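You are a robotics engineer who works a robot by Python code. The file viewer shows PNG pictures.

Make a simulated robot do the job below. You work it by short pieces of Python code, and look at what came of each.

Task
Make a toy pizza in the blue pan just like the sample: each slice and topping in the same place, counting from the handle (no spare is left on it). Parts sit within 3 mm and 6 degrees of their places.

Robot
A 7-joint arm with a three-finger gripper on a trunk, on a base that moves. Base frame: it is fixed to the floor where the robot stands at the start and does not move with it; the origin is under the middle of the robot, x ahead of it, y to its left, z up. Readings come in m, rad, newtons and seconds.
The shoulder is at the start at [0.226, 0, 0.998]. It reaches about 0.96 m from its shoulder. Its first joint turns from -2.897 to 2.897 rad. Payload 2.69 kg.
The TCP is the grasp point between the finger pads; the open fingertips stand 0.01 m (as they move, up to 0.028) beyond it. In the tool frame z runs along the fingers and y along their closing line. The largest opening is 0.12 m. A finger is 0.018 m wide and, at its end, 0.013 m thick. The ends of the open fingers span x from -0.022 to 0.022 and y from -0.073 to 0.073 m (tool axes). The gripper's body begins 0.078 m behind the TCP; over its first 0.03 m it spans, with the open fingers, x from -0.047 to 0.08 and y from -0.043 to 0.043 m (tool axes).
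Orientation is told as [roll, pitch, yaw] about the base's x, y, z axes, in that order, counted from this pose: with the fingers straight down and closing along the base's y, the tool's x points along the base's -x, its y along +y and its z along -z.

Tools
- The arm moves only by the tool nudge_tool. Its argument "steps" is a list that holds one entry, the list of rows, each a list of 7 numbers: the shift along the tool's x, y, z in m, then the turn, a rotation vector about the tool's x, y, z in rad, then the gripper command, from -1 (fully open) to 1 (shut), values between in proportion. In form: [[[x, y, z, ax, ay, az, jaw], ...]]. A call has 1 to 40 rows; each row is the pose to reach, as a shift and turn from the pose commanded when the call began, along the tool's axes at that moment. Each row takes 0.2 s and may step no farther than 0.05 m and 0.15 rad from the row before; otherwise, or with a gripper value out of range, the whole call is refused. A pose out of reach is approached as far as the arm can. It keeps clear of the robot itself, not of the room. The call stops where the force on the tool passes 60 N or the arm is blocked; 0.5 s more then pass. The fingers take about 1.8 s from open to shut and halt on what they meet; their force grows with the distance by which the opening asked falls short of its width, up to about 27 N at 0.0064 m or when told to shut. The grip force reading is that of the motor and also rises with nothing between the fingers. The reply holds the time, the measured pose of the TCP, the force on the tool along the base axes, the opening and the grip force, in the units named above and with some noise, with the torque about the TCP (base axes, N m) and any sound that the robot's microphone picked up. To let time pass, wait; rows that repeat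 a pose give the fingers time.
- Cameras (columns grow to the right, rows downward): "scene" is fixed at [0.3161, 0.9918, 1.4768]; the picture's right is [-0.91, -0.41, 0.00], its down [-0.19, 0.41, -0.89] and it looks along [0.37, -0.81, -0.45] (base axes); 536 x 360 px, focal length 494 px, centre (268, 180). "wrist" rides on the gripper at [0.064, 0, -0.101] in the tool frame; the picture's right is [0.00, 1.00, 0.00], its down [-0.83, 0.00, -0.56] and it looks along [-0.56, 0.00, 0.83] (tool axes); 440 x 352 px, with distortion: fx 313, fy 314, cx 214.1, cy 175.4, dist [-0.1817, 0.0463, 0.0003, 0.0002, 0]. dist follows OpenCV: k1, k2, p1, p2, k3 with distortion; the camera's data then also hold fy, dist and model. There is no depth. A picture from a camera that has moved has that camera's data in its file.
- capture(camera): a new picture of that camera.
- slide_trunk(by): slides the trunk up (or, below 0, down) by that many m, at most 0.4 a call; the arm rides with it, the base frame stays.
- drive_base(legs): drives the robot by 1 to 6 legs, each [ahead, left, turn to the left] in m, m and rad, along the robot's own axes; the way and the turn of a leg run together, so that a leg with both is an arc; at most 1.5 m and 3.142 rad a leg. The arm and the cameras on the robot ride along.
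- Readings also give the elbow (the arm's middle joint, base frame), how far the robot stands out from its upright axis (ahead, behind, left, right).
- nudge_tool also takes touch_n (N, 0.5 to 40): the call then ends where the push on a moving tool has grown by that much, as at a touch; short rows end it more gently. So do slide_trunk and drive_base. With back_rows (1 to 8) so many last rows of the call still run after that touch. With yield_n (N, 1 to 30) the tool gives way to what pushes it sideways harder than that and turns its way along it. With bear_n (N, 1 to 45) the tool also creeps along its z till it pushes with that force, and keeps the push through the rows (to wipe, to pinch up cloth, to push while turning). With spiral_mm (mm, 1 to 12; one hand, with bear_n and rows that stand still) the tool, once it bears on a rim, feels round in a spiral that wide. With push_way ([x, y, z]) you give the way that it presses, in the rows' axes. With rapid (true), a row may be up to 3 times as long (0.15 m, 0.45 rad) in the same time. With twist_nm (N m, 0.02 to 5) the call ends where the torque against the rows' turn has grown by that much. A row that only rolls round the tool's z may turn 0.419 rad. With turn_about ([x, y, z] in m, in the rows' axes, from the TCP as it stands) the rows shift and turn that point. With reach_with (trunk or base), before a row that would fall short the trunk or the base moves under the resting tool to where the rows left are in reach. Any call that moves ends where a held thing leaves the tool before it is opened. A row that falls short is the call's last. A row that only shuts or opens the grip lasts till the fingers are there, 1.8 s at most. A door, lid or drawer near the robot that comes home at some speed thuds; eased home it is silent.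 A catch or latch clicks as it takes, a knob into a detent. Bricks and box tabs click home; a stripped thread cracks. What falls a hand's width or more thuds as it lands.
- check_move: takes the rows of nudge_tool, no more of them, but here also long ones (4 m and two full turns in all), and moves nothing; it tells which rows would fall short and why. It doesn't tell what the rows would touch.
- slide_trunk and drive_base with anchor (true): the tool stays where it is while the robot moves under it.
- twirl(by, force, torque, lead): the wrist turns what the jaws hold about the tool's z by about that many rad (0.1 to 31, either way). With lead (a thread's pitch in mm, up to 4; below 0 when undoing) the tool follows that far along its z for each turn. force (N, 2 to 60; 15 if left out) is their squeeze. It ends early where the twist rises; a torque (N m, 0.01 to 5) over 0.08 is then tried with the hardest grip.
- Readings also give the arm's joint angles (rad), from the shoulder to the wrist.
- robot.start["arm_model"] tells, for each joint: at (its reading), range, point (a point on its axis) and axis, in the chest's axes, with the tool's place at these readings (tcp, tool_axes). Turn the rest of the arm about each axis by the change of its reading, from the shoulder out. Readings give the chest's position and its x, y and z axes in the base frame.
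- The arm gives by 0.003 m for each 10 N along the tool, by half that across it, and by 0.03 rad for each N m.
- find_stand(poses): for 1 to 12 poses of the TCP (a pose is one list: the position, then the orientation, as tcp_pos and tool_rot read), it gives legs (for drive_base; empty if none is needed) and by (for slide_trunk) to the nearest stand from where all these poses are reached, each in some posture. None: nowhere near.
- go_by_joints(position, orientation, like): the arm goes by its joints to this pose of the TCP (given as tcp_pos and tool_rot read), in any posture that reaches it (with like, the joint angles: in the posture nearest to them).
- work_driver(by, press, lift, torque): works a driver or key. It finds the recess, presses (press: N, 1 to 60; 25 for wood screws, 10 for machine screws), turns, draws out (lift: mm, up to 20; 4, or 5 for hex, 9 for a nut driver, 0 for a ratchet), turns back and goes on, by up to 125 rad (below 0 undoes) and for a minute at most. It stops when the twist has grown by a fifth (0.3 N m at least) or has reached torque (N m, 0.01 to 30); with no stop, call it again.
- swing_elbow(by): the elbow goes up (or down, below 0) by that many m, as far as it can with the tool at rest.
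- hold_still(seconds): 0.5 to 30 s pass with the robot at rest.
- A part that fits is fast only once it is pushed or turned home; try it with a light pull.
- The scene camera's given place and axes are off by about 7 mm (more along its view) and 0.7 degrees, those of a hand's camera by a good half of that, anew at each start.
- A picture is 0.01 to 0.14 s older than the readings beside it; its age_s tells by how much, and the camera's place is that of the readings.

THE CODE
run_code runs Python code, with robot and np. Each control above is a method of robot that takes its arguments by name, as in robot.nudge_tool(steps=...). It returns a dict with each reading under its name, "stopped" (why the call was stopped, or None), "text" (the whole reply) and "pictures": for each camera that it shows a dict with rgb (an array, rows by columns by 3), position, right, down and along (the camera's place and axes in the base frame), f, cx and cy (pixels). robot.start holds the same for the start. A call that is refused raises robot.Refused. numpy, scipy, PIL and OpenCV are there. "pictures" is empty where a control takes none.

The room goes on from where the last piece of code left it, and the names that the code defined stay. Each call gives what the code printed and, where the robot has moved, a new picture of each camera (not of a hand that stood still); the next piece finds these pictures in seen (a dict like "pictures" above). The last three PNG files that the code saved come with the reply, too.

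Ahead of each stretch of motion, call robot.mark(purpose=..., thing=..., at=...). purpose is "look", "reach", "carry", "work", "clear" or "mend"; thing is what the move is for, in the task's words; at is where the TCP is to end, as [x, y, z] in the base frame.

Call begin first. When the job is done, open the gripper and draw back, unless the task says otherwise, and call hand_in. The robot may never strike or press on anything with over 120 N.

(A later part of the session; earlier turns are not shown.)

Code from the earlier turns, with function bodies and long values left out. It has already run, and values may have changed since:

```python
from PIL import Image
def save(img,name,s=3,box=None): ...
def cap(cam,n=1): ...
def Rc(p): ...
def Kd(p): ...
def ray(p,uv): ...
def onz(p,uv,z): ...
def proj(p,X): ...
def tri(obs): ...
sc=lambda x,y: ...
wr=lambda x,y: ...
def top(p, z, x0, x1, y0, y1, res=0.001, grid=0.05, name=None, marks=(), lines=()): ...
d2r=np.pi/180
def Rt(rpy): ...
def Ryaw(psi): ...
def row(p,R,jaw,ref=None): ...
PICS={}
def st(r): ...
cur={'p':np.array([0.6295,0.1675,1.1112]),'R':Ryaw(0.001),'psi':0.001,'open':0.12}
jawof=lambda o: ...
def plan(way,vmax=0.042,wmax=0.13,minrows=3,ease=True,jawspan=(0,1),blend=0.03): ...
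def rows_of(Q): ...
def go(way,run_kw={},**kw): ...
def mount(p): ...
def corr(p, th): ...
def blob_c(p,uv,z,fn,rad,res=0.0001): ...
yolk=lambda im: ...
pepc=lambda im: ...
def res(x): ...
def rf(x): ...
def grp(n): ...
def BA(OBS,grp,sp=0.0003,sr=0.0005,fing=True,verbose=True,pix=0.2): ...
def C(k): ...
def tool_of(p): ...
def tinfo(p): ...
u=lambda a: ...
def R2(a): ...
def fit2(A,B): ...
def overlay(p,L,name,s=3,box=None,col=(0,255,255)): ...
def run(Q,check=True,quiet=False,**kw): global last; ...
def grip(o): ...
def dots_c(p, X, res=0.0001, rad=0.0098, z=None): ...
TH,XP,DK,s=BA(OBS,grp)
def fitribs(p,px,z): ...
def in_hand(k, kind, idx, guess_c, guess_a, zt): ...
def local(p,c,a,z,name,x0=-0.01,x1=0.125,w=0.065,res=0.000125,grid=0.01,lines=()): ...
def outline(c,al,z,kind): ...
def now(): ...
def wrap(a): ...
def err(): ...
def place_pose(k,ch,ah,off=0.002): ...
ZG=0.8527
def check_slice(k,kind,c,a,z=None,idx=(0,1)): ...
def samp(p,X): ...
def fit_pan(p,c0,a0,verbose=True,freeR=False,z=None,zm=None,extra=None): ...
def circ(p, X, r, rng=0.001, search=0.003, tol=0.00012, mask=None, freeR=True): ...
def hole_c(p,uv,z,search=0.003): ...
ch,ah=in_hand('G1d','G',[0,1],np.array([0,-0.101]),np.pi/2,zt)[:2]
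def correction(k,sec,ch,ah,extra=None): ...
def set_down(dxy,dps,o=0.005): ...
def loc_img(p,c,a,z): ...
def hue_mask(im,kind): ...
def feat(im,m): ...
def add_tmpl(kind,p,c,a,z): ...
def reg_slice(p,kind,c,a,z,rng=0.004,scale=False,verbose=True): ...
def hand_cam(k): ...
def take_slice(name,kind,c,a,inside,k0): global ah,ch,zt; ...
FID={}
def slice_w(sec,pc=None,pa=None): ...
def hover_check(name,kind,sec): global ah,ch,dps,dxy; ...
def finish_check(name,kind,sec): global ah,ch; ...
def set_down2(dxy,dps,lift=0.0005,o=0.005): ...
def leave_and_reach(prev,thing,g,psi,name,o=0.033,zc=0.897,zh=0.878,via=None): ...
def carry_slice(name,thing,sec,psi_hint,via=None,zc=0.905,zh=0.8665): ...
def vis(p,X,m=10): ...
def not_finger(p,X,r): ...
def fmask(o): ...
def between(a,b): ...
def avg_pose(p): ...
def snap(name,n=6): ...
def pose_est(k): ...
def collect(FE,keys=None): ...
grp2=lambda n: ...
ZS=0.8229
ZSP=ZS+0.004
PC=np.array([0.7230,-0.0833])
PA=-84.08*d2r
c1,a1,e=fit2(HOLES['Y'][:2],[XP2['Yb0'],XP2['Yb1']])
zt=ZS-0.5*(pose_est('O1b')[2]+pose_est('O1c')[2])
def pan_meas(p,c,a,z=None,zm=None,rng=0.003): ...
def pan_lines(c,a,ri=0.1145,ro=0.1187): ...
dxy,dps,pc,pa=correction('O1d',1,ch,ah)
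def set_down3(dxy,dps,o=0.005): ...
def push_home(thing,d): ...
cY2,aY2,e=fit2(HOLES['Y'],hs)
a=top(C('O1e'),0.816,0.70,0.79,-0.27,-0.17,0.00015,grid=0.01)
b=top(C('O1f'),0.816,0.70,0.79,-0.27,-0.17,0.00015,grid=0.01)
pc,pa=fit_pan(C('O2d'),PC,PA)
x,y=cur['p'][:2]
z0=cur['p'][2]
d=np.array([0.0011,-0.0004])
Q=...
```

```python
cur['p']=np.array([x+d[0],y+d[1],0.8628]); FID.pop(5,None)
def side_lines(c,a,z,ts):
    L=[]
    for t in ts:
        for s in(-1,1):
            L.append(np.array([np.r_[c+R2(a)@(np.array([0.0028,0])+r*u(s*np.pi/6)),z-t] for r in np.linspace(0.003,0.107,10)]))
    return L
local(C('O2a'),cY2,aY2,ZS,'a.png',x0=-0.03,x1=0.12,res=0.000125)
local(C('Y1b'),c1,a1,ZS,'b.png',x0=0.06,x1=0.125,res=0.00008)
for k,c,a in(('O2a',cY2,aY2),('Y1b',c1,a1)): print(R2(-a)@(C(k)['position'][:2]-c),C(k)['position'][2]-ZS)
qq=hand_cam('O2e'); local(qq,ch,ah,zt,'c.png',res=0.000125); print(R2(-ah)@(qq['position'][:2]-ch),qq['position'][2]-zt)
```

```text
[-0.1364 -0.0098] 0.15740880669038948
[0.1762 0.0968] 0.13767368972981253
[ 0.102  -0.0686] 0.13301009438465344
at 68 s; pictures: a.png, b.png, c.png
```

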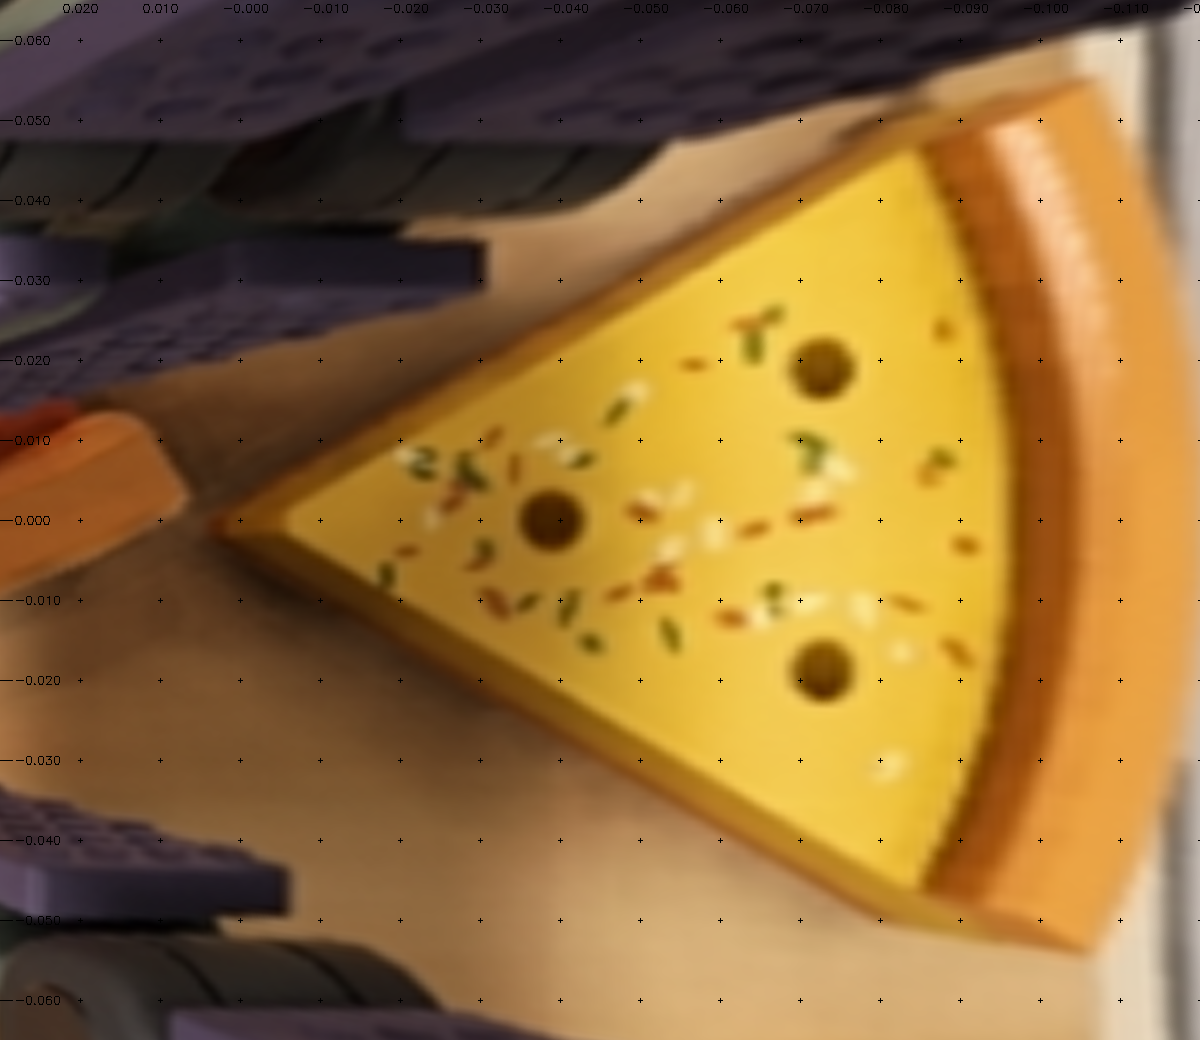

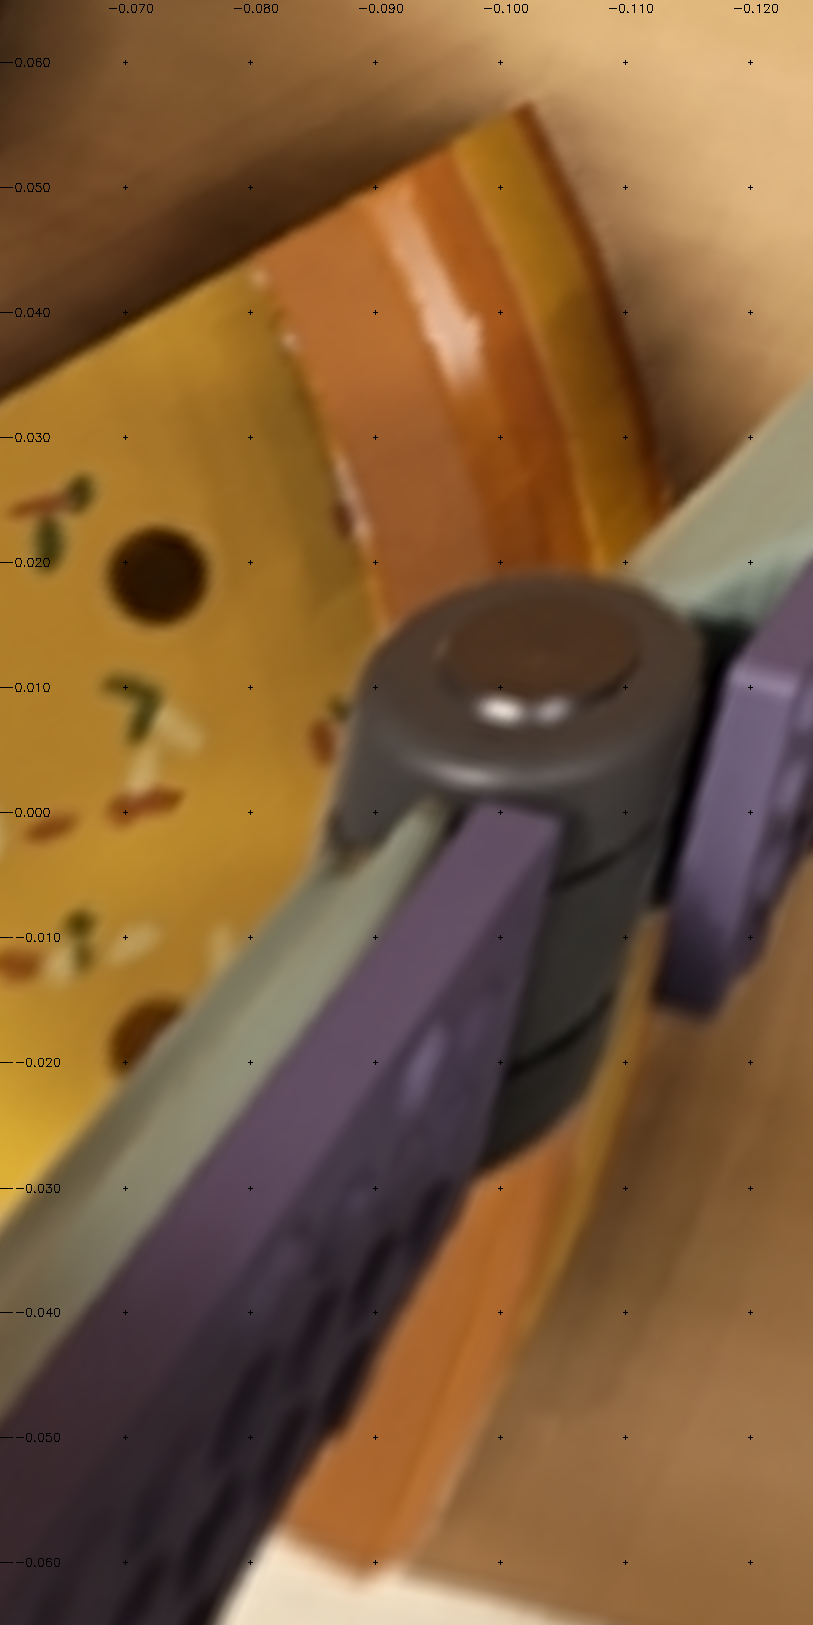

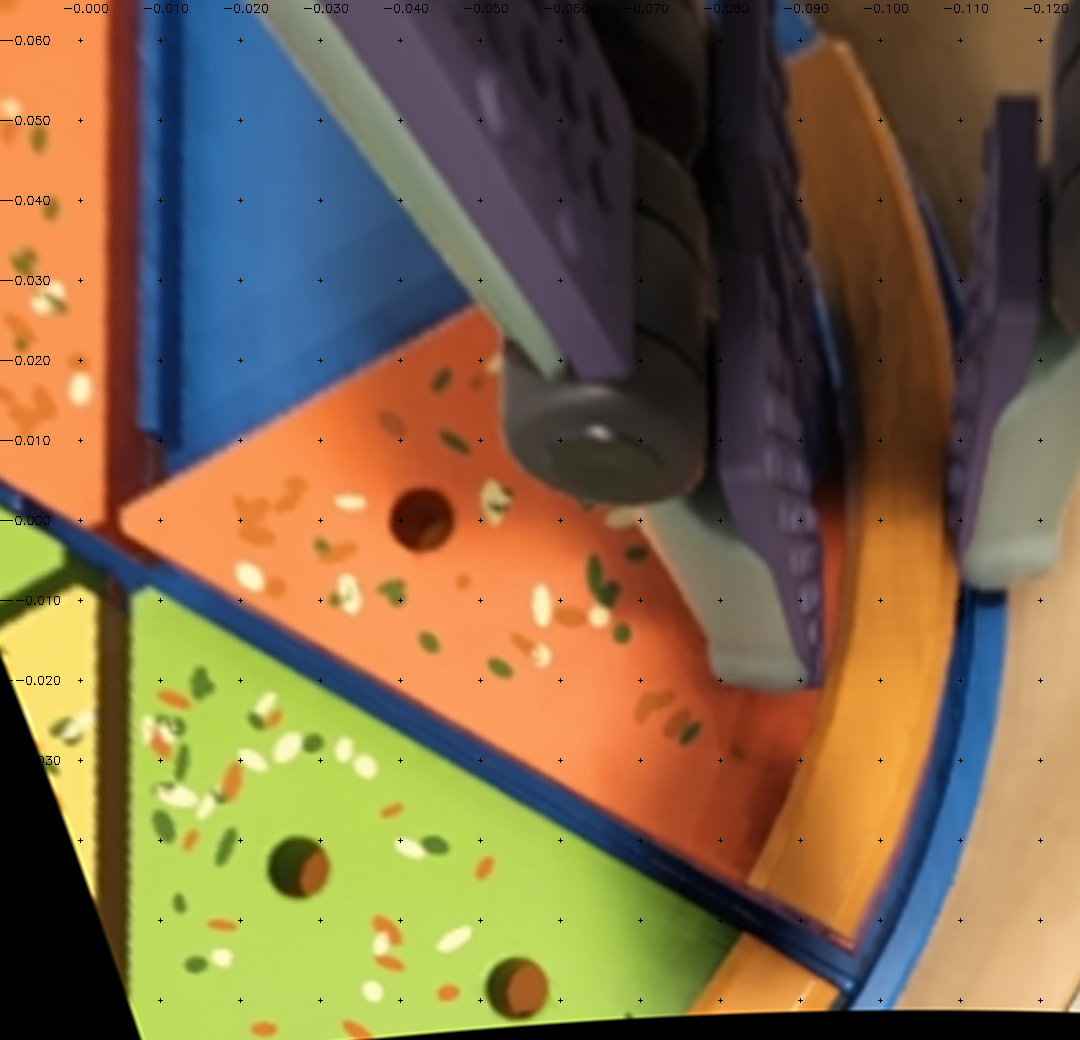

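```python
ZR=0.8207; ZM=0.8218; RRIM=0.1177
x,y=cur['p'][:2]; z0=cur['p'][2]; d=np.array([-0.0017,-0.0002])
Q=[[x+d[0]*.6,y+d[1]*.6,z0+0.0002,cur['psi'],0.005],[x+d[0],y+d[1],z0,cur['psi'],0.005]]+[[x+d[0],y+d[1],z,cur['psi'],0.005] for z in np.arange(z0-0.0014,0.851,-0.0016)]
_run=run
def run(Q,**kw):
    Q=np.array(Q,float); r=_run(Q,**kw)
    if r['stopped'] and 'row' in r['stopped']:
        import re; i=int(re.search(r'row (\d+)',r['stopped']).group(1))-1
        if i>0 and np.allclose(Q[i,:2],Q[i-1,:2]): cur['p'][:2]=Q[i,:2]; cur['p'][2]=r['tcp_pos'][2]; cur['psi']=Q[i,3]; cur['R']=Ryaw(Q[i,3])
    return r
r=run(Q,touch_n=3); print(finish_check('O2','O',5))
```

```text
t 69.1 p [ 0.6407 -0.1439  0.8638] cmd [ 0.6414 -0.1443  0.8628] -53.84 F [0.2, 0.0, 0.2] T [-0.03, -0.03, 0.01] open 0.0159 ff 27.3 q [1.787, 1.735, -1.292, 2.398, -1.255, 1.635, -1.56]
    ["stopped in row 4: the force on the tool changed by as much as was asked; the commanded pose now lies on the row's line, as far along as the tool got"]
z 0.8637959863645763 expected 0.8563844584109808
reg O [-0.0001  0.1005] -90.15 moved mm 0.0 deg -0.01 ncc 0.88 area 0.55 scale -0.0
pan [ 0.7241 -0.0838] -83.94 R 118.21 d mm [ 1.11 -0.51] ribs {0: (5, 0.06), 4: (4, 0.02)} rim 4 0.1 extra []
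correction mm [ 1.37 -0.62] deg 0.01
('O', array([ 0.0002, -0.0028]), np.float64(-1.0473715966722175))
False
at 69 s; pictures: scene, wrist, a.png
```

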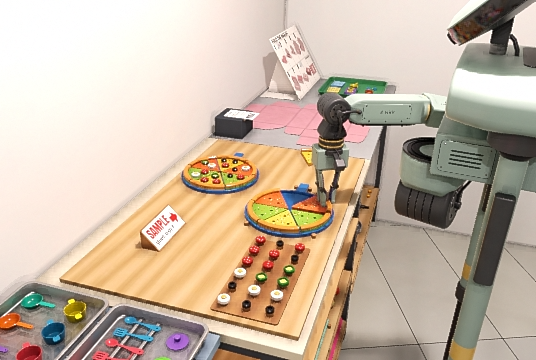

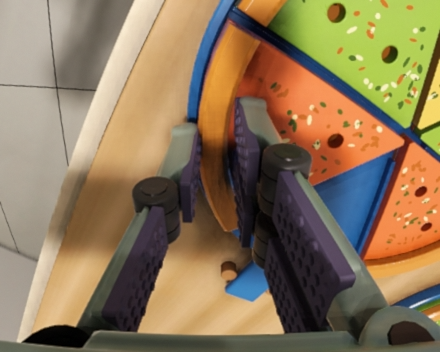

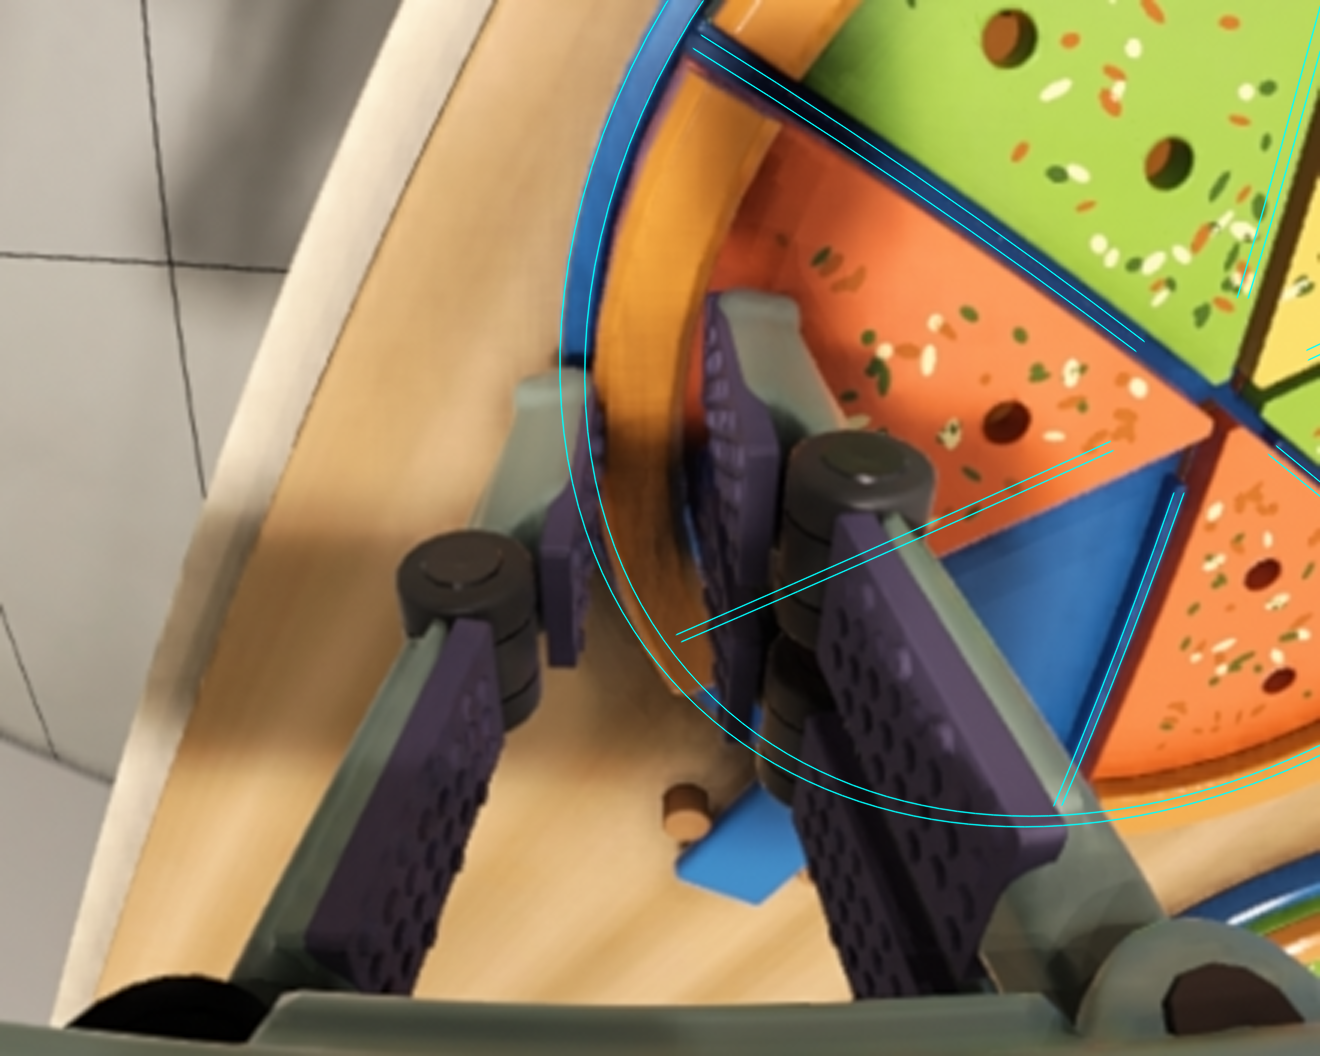

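```python
FID.pop(5,None); PICS['O2x']=PICS['O2e']; DK['O2x']=np.zeros(6)
robot.mark(purpose='mend',thing='second orange slice',at=[0.6414,-0.1443,0.8565])
p=cur['p'].copy(); Q=[[p[0],p[1],p[2]-0.0018,cur['psi'],0.005]]*3
r=run(Q); F=np.array(r['ft_force']); T=np.array(r['wrist_torque']); print('contact offset from TCP',np.array([-T[1],T[0]])/F[2], 'slice frame',R2(-(PA+5*np.pi/3))@(np.array([-T[1],T[0]])/F[2]))
print(finish_check('O2','O',5))
```

```text
t 69.7 p [ 0.6407 -0.1439  0.8636] cmd [ 0.6414 -0.1443  0.862 ] -53.84 F [-0.6, 0.3, 1.8] T [-0.1, -0.07, 0.01] open 0.0159 ff 27.0 q [1.789, 1.735, -1.292, 2.4, -1.258, 1.634, -1.559]
    ['mean force: [-0.23, 0.09, 2.1]']
contact offset from TCP [ 0.0389 -0.0556] slice frame [0.0011 0.0678]
z 0.8628566072239107 expected 0.8563844584109808
reg O [-0.      0.1005] -90.17 moved mm 0.01 deg -0.02 ncc 0.87 area 0.56 scale 0.0
pan [ 0.7241 -0.0846] -83.97 R 117.84 d mm [ 1.15 -1.32] ribs {0: (5, 0.04), 4: (3, 0.02)} rim 5 0.14 extra []
correction mm [ 0.68 -0.67] deg -0.02
('O', array([ 0.0001, -0.0022]), np.float64(-1.0469293222619118))
False
at 70 s; pictures: scene, wrist, a.png
```

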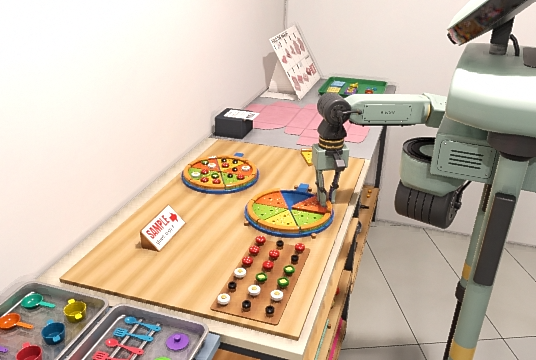

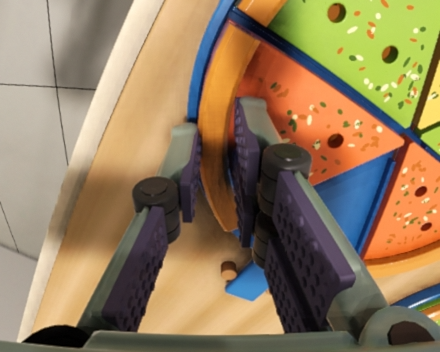

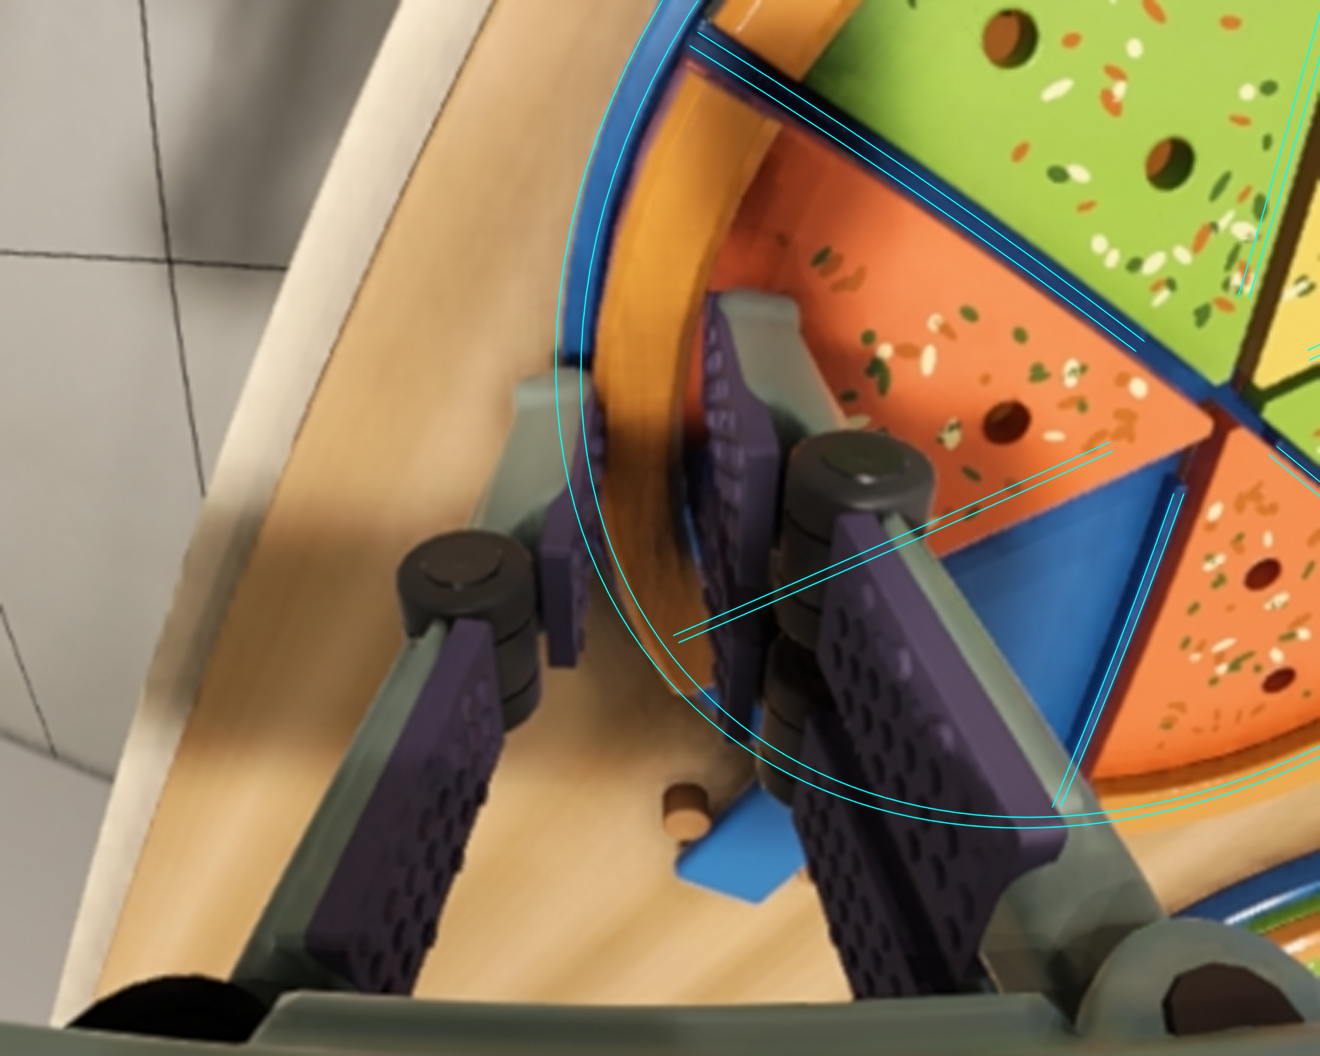

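```python
FID.pop(5,None)
p=cur['p'].copy(); n=-u(PA+5*np.pi/3+np.pi/2); ps=cur['psi']-0.15*d2r
Q=[[*(p[:2]+n*l),z,ps,0.005] for l,z in((0.0005,0.862),(0.0009,0.8619),(0.0012,0.8617),(0.0012,0.8612))]+[[*(p[:2]+n*0.0012),z,ps,0.005] for z in np.arange(0.860,0.851,-0.0015)]
r=run(Q,touch_n=3); print(finish_check('O2','O',5))
```

```text
t 71.9 p [ 0.6391 -0.1432  0.8564] cmd [ 0.6407 -0.1433  0.8564] -53.99 F [0.6, 0.4, -0.3] T [-0.05, 0.03, 0.02] open 0.0159 ff 26.6 q [1.789, 1.73, -1.307, 2.407, -1.271, 1.627, -1.555]
    ["stopped in row 8: the force on the tool changed by as much as was asked; the commanded pose now lies on the row's line, as far along as the tool got"]
z 0.8565824408056745 expected 0.8563844584109808
reg O [-0.0001  0.1005] -90.13 moved mm 0.02 deg 0.04 ncc 0.88 area 0.55 scale -0.0
pan [ 0.7233 -0.0853] -84.03 R 117.73 d mm [ 0.3  -1.97] ribs {0: (4, 0.01), 4: (1, 0.04)} rim 5 0.14 extra []
correction mm [ 1.17 -1.85] deg -0.16
('O', array([-0.0013, -0.0027]), np.float64(-1.0444559264721112))
True
at 72 s; pictures: scene, wrist, a.png
```

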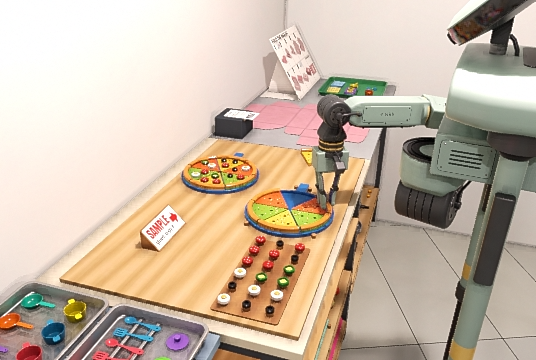

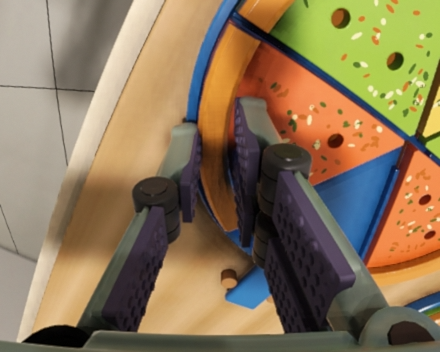

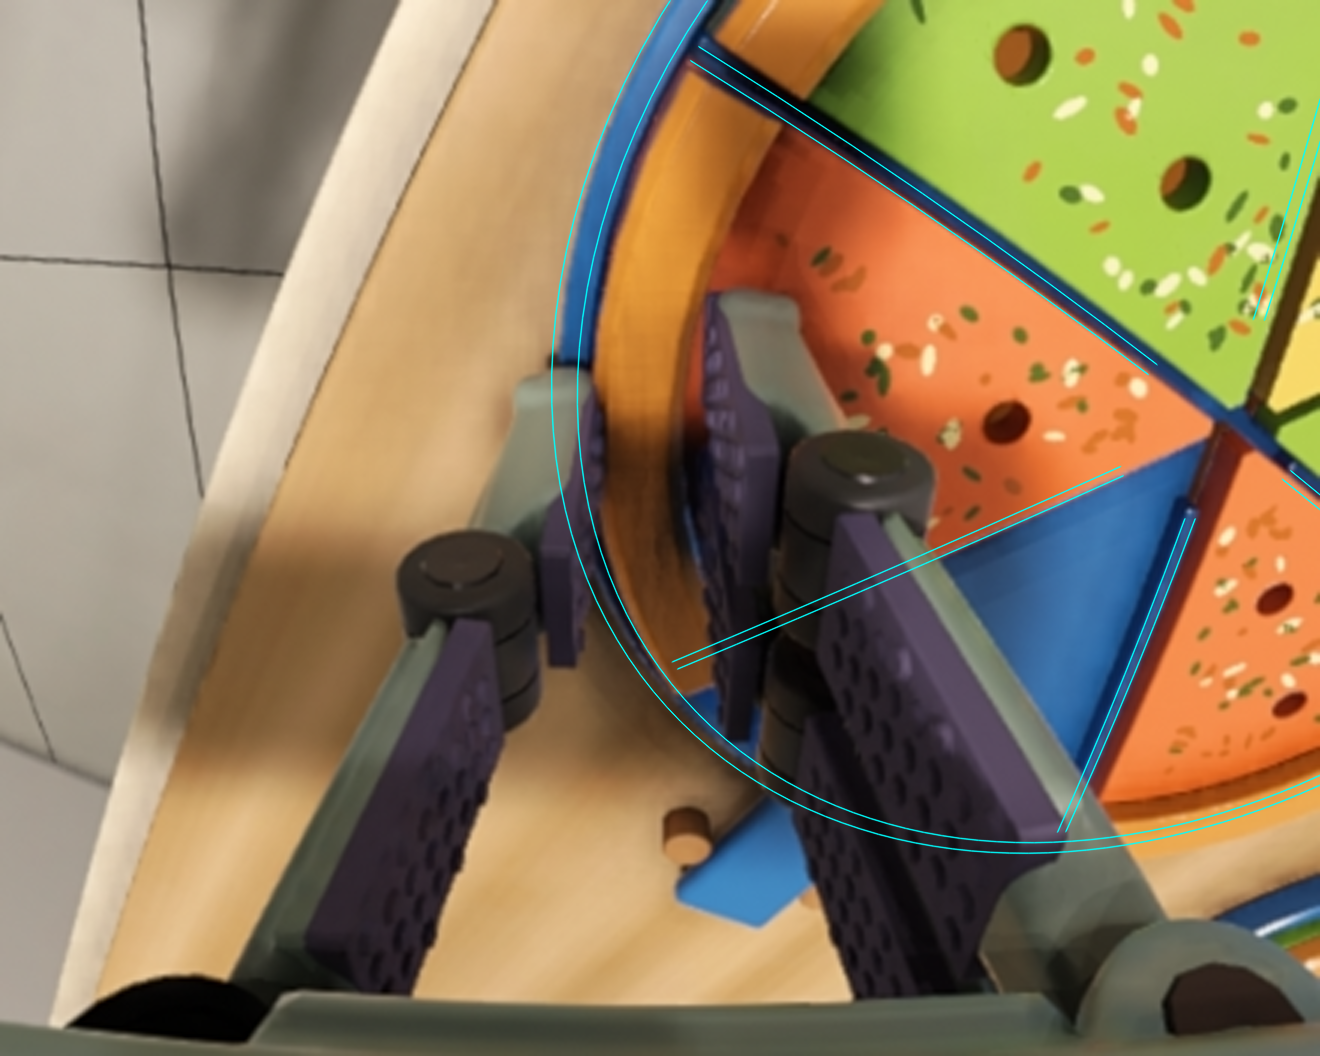

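```python
r=push_home('second orange slice',[0.0009,0.0004])
g=cY2+0.1012*u(aY2); psi=aY2-np.pi/2
P=leave_and_reach('second orange slice','second yellow slice',g,psi,'Y2',o=0.033)
cY2,aY2,ncc,d=reg_slice(C('Y2a'),'Y',cY2,aY2,ZS,rng=0.006)
overlay(C('Y2a'),outline(cY2,aY2,ZS,'Y'),'a.png',3)
```

```text
t 72.4 p [ 0.641  -0.1423  0.8566] cmd [ 0.6416 -0.1429  0.8564] -53.99 F [0.5, -0.2, 1.3] T [-0.02, -0.01, -0.02] open 0.0159 ff 27.4 q [1.784, 1.73, -1.307, 2.405, -1.271, 1.627, -1.553]
t 73.2 p [ 0.6411 -0.1423  0.8567] cmd [ 0.6416 -0.1429  0.8564] -53.99 F [-0.7, 0.4, 0.4] T [0.02, 0.0, -0.02] open 0.033 ff 0.0 q [1.785, 1.73, -1.309, 2.405, -1.271, 1.627, -1.548]
    ['mean force: [-0.11, 0.25, 0.11]']
t 77.7 p [ 0.7859 -0.4891  0.879 ] cmd [ 0.7868 -0.4877  0.878 ] -175.37 F [1.3, 0.0, -0.2] T [0.05, 0.04, 0.03] open 0.033 ff 0.0 q [1.41, 1.819, -1.648, 1.018, -1.319, 1.635, -0.473]
reg Y [ 0.7789 -0.3882] -85.22 moved mm 1.37 deg 0.15 ncc 0.46 area 0.11 scale -0.0
at 78 s; pictures: scene, wrist, a.png
```

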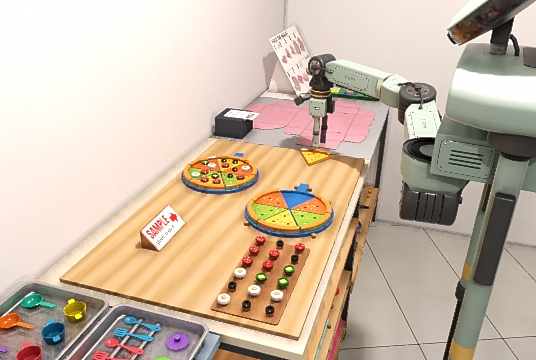

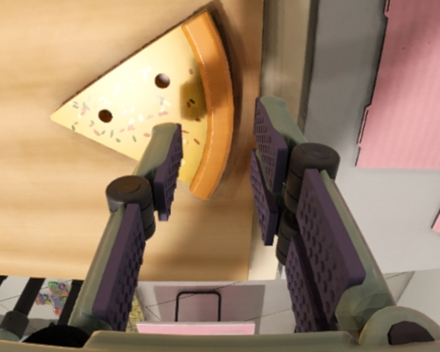

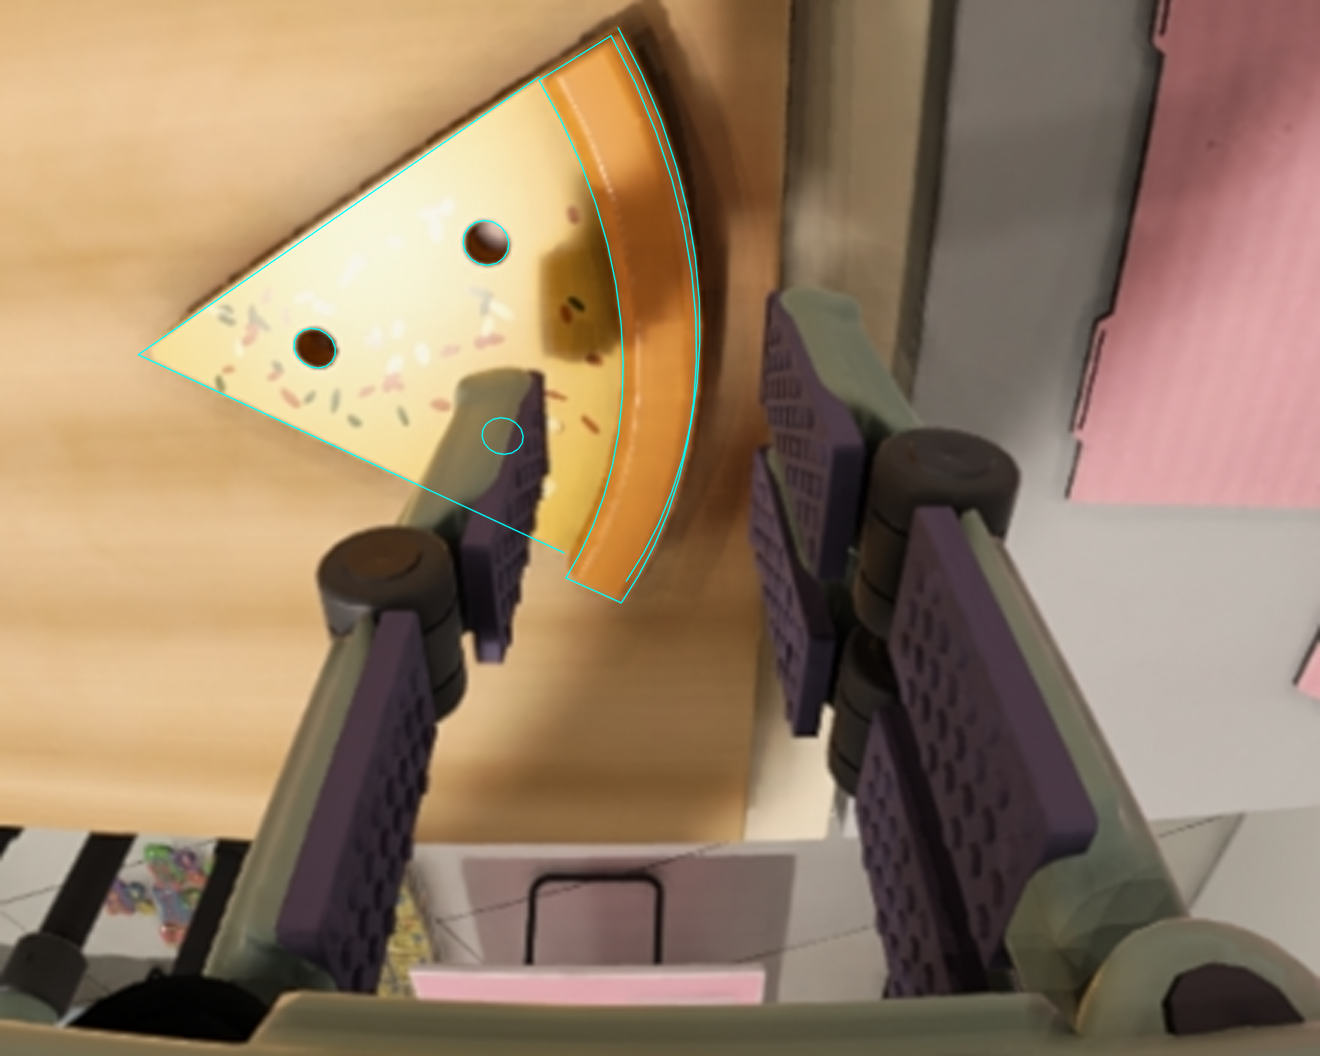

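```python
ok,cY2,aY2=check_slice('Y2a','Y',cY2,aY2)
t,e=tinfo(PICS['Y2a']); g=cY2+0.1015*u(aY2); d=g-t[:2]; dps=wrap(aY2-np.pi/2-e[2]*d2r); print(d*1e3,dps/d2r)
xy=cur['p'][:2]+d*0.8; ps=cur['psi']+dps
go([([xy[0],xy[1],0.865],ps,cur['open']),([xy[0],xy[1],ZG],ps,cur['open'])],vmax=0.014,blend=0.004)
snap('Y2b'); ok,_,_=check_slice('Y2b','Y',cY2,aY2)
if ok:
    grip(0.005); snap('Y2c'); zt=ZS-0.5*(pose_est('Y2b')[2]+pose_est('Y2c')[2])
    ch,ah,e,qq=in_hand('Y2c','Y',[0,1],np.array([0,-0.1015]),np.pi/2,zt); print(zt,ch,ah/d2r,e)
    PC=np.array([0.7230,-0.0832]); OFF=0.002
    carry_slice('Y2','second yellow slice',0,-174*d2r,zh=0.868)
    ch,ah,e,qq=in_hand('Y2d','Y',[0,1],ch,ah,zt); print(zt,ch,ah/d2r,e)
    dxy,dps,pc,pa=correction('Y2d',0,ch,ah); overlay(C('Y2d'),pan_lines(pc,pa),'a.png',4,(0,0,330,300))
```

```text
slice [ 0.7788 -0.3885] -85.12 moved mm 0.31 deg 0.1 dia [np.float64(7.5), np.float64(7.7)] res [ 0. -0. -0.  0.]
[ 2.1554 -0.1682] 0.40478773112947075
t 78.9 p [ 0.7876 -0.4885  0.8537] cmd [ 0.7885 -0.4879  0.8527] -174.96 F [-0.4, 0.9, 0.3] T [-0.02, -0.01, 0.01] open 0.033 ff 0.0 q [1.415, 1.787, -1.663, 1.04, -1.337, 1.599, -0.469]
slice [ 0.7778 -0.3876] -85.24 moved mm 1.41 deg -0.12 dia [np.float64(7.5), np.float64(7.8)] res [ 0.03 -0.04 -0.03  0.04]
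t 79.9 p [ 0.7876 -0.4886  0.8536] cmd [ 0.7885 -0.4879  0.8527] -174.96 F [0.4, 0.3, -0.1] T [0.0, 0.03, 0.0] open 0.014 ff 20.1 q [1.415, 1.787, -1.663, 1.04, -1.337, 1.599, -0.469]
    ['mean force: [0.08, 0.21, 0.0]']
-0.031556427447861246 [-0.0001 -0.1022] 89.93939548980757 [[-0.07  0.13]
 [ 0.07 -0.13]]
[ 0.7338 -0.1868] -174.01939548980758
t 83.7 p [ 0.7319 -0.1866  0.8676] cmd [ 0.7338 -0.1868  0.868 ] -174.02 F [0.1, -0.2, -1.3] T [-0.03, -0.01, 0.0] open 0.014 ff 19.6 q [1.607, 1.85, -1.436, 2.077, -1.26, 1.55, 0.38]
-0.031556427447861246 [-0.0001 -0.1021] 89.98978726361184 [[-0.08  0.13]
 [ 0.08 -0.13]]
pan [ 0.7228 -0.0835] -84.08 R 117.7 d mm [-0.24 -0.33] ribs {} rim 5 0.12 extra []
correction mm [1.45 0.2 ] deg -0.09
at 84 s; pictures: scene, wrist, a.png
```

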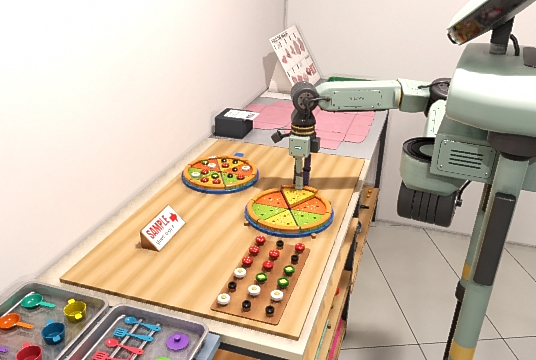

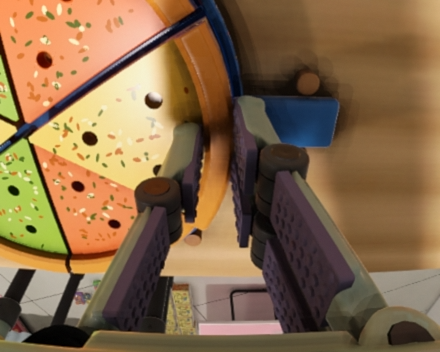

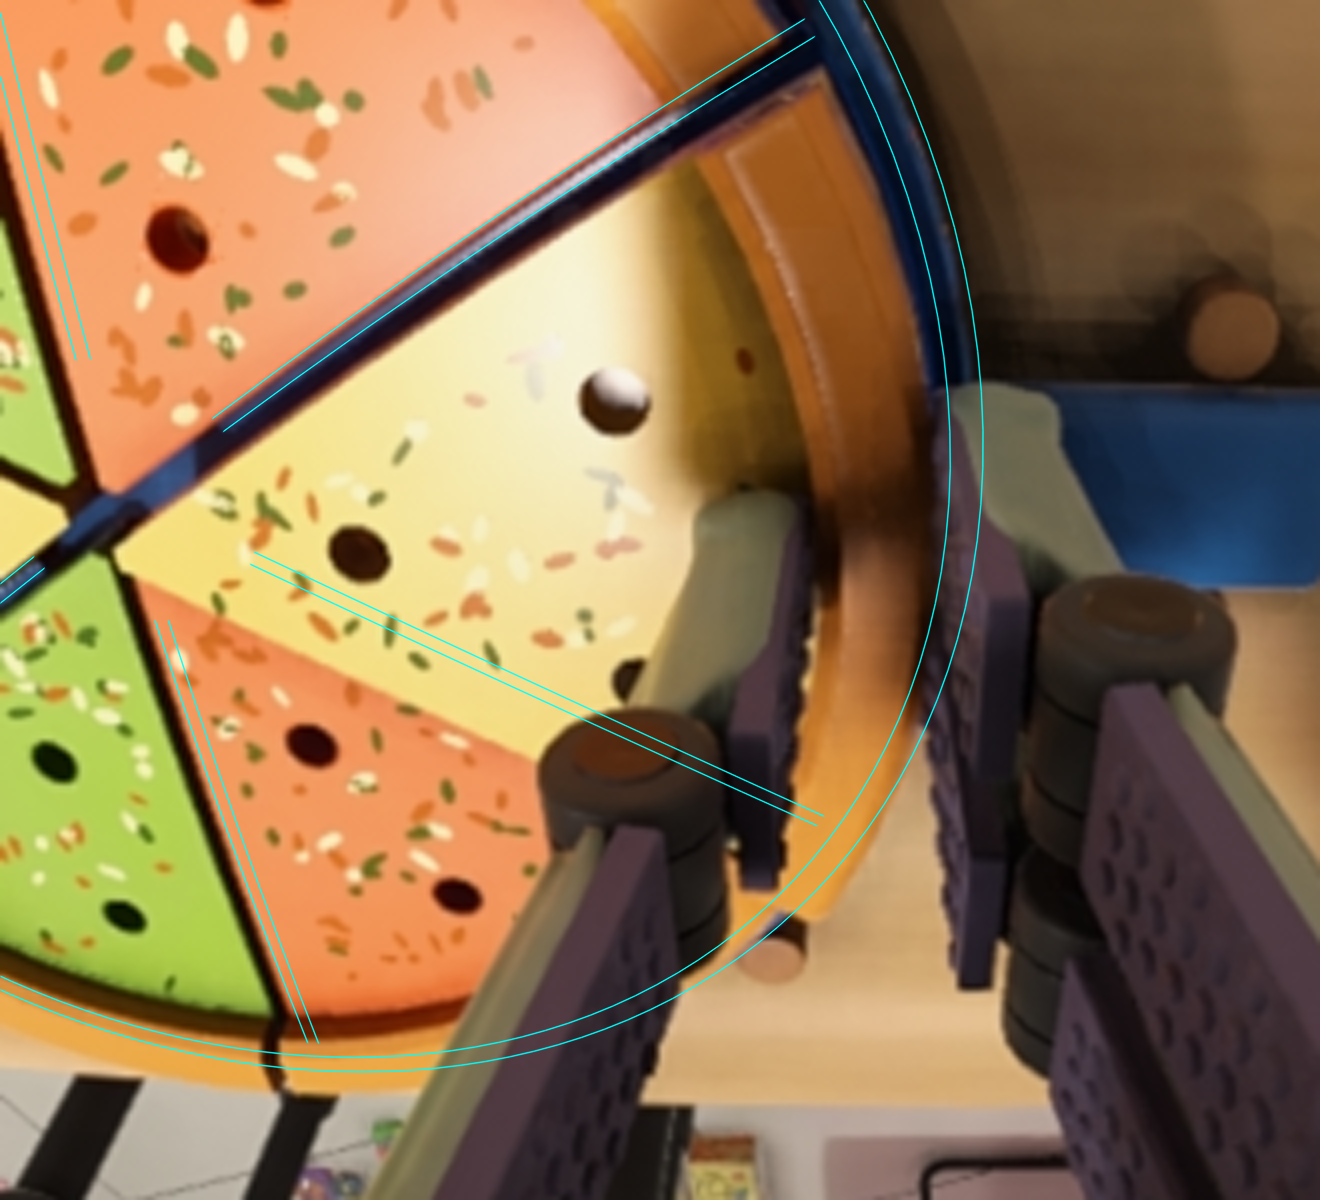

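```python
zt=-0.0308
r=set_down3(np.array([0.0013,0.0]),-0.09*d2r)
snap('Y2e'); print(pose_est('Y2e'),ZSP-zt)
overlay(C('Y2e'),pan_lines(PC,PA),'a.png',4,(0,0,330,300))
```

```text
t 85.0 p [ 0.7341 -0.1882  0.8666] cmd [ 0.7347 -0.1868  0.8669] -174.08 F [-1.0, 0.2, 0.0] T [0.01, -0.08, 0.04] open 0.014 ff 19.6 q [1.604, 1.848, -1.442, 2.075, -1.265, 1.546, 0.38]
    ["stopped in row 4: the force on the tool changed by as much as was asked; the commanded pose now lies on the row's line, as far along as the tool got"]
[ 0.7332 -0.188   0.8666] 0.8577
at 85 s; pictures: scene, wrist, a.png
```

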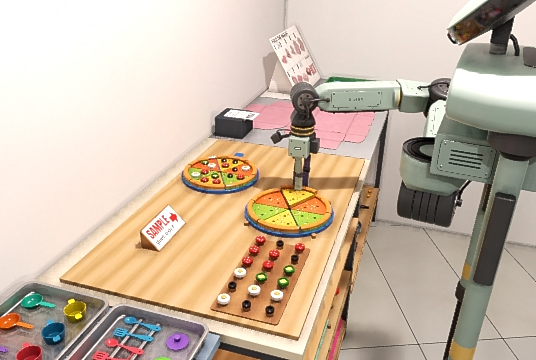

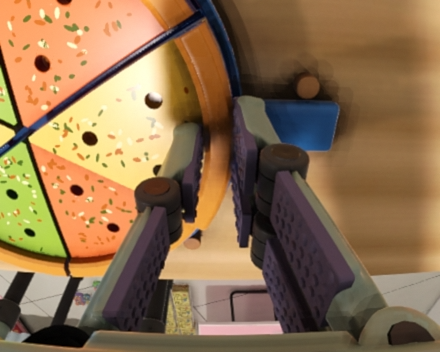

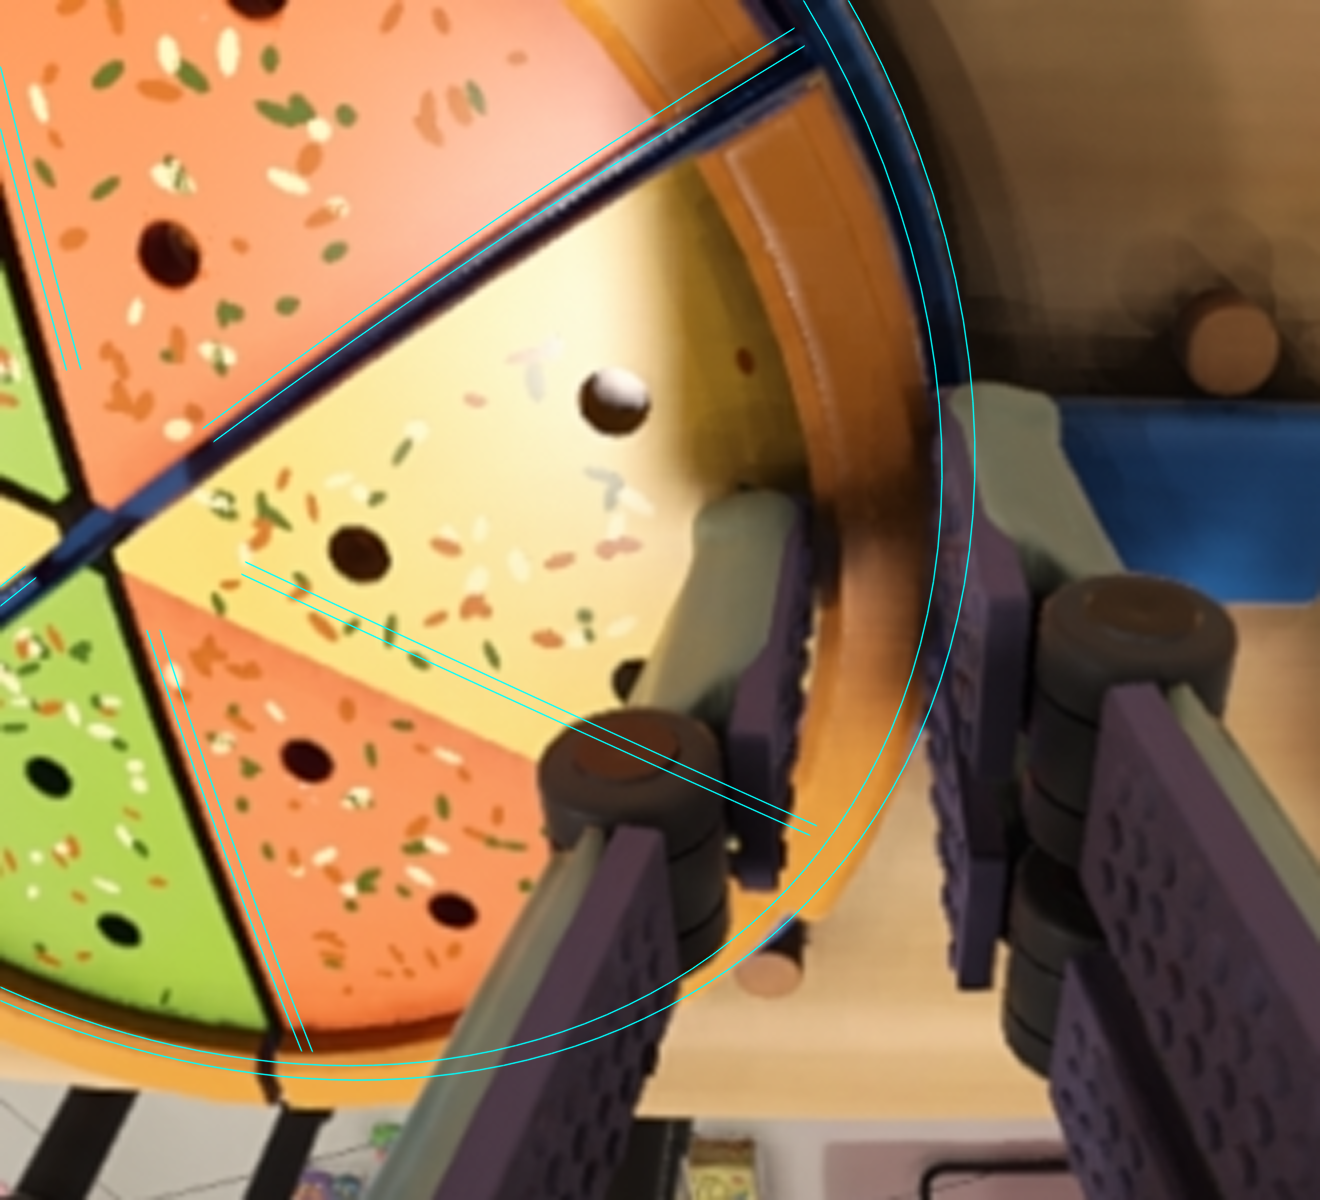

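```python
p=np.array([0.7351,-0.1868,0.8666]); cur['p']=p.copy(); ps=cur['psi']; d=np.array([-0.0004,0.0009])
Q=[[*(p[:2]+d*l),z,ps,0.005] for l,z in((0.4,0.8662),(0.8,0.8659),(1,0.8656),(1,0.865))]+[[*(p[:2]+d),z,ps,0.005] for z in np.arange(0.8638,0.852,-0.0015)]
r=run(Q,touch_n=3.5)
snap('Y2f'); print(pose_est('Y2f'),ZSP-zt)
overlay(C('Y2f'),pan_lines(PC,PA),'a.png',4,(0,0,330,300))
```

```text
t 87.7 p [ 0.7334 -0.1854  0.8577] cmd [ 0.7347 -0.1859  0.8577] -174.11 F [-0.7, 0.7, -0.1] T [0.01, -0.05, 0.0] open 0.014 ff 19.9 q [1.602, 1.84, -1.457, 2.086, -1.279, 1.536, 0.387]
    ["stopped in row 11: the force on the tool changed by as much as was asked; the commanded pose now lies on the row's line, as far along as the tool got"]
[ 0.7336 -0.1857  0.8575] 0.8577
at 88 s; pictures: scene, wrist, a.png
```

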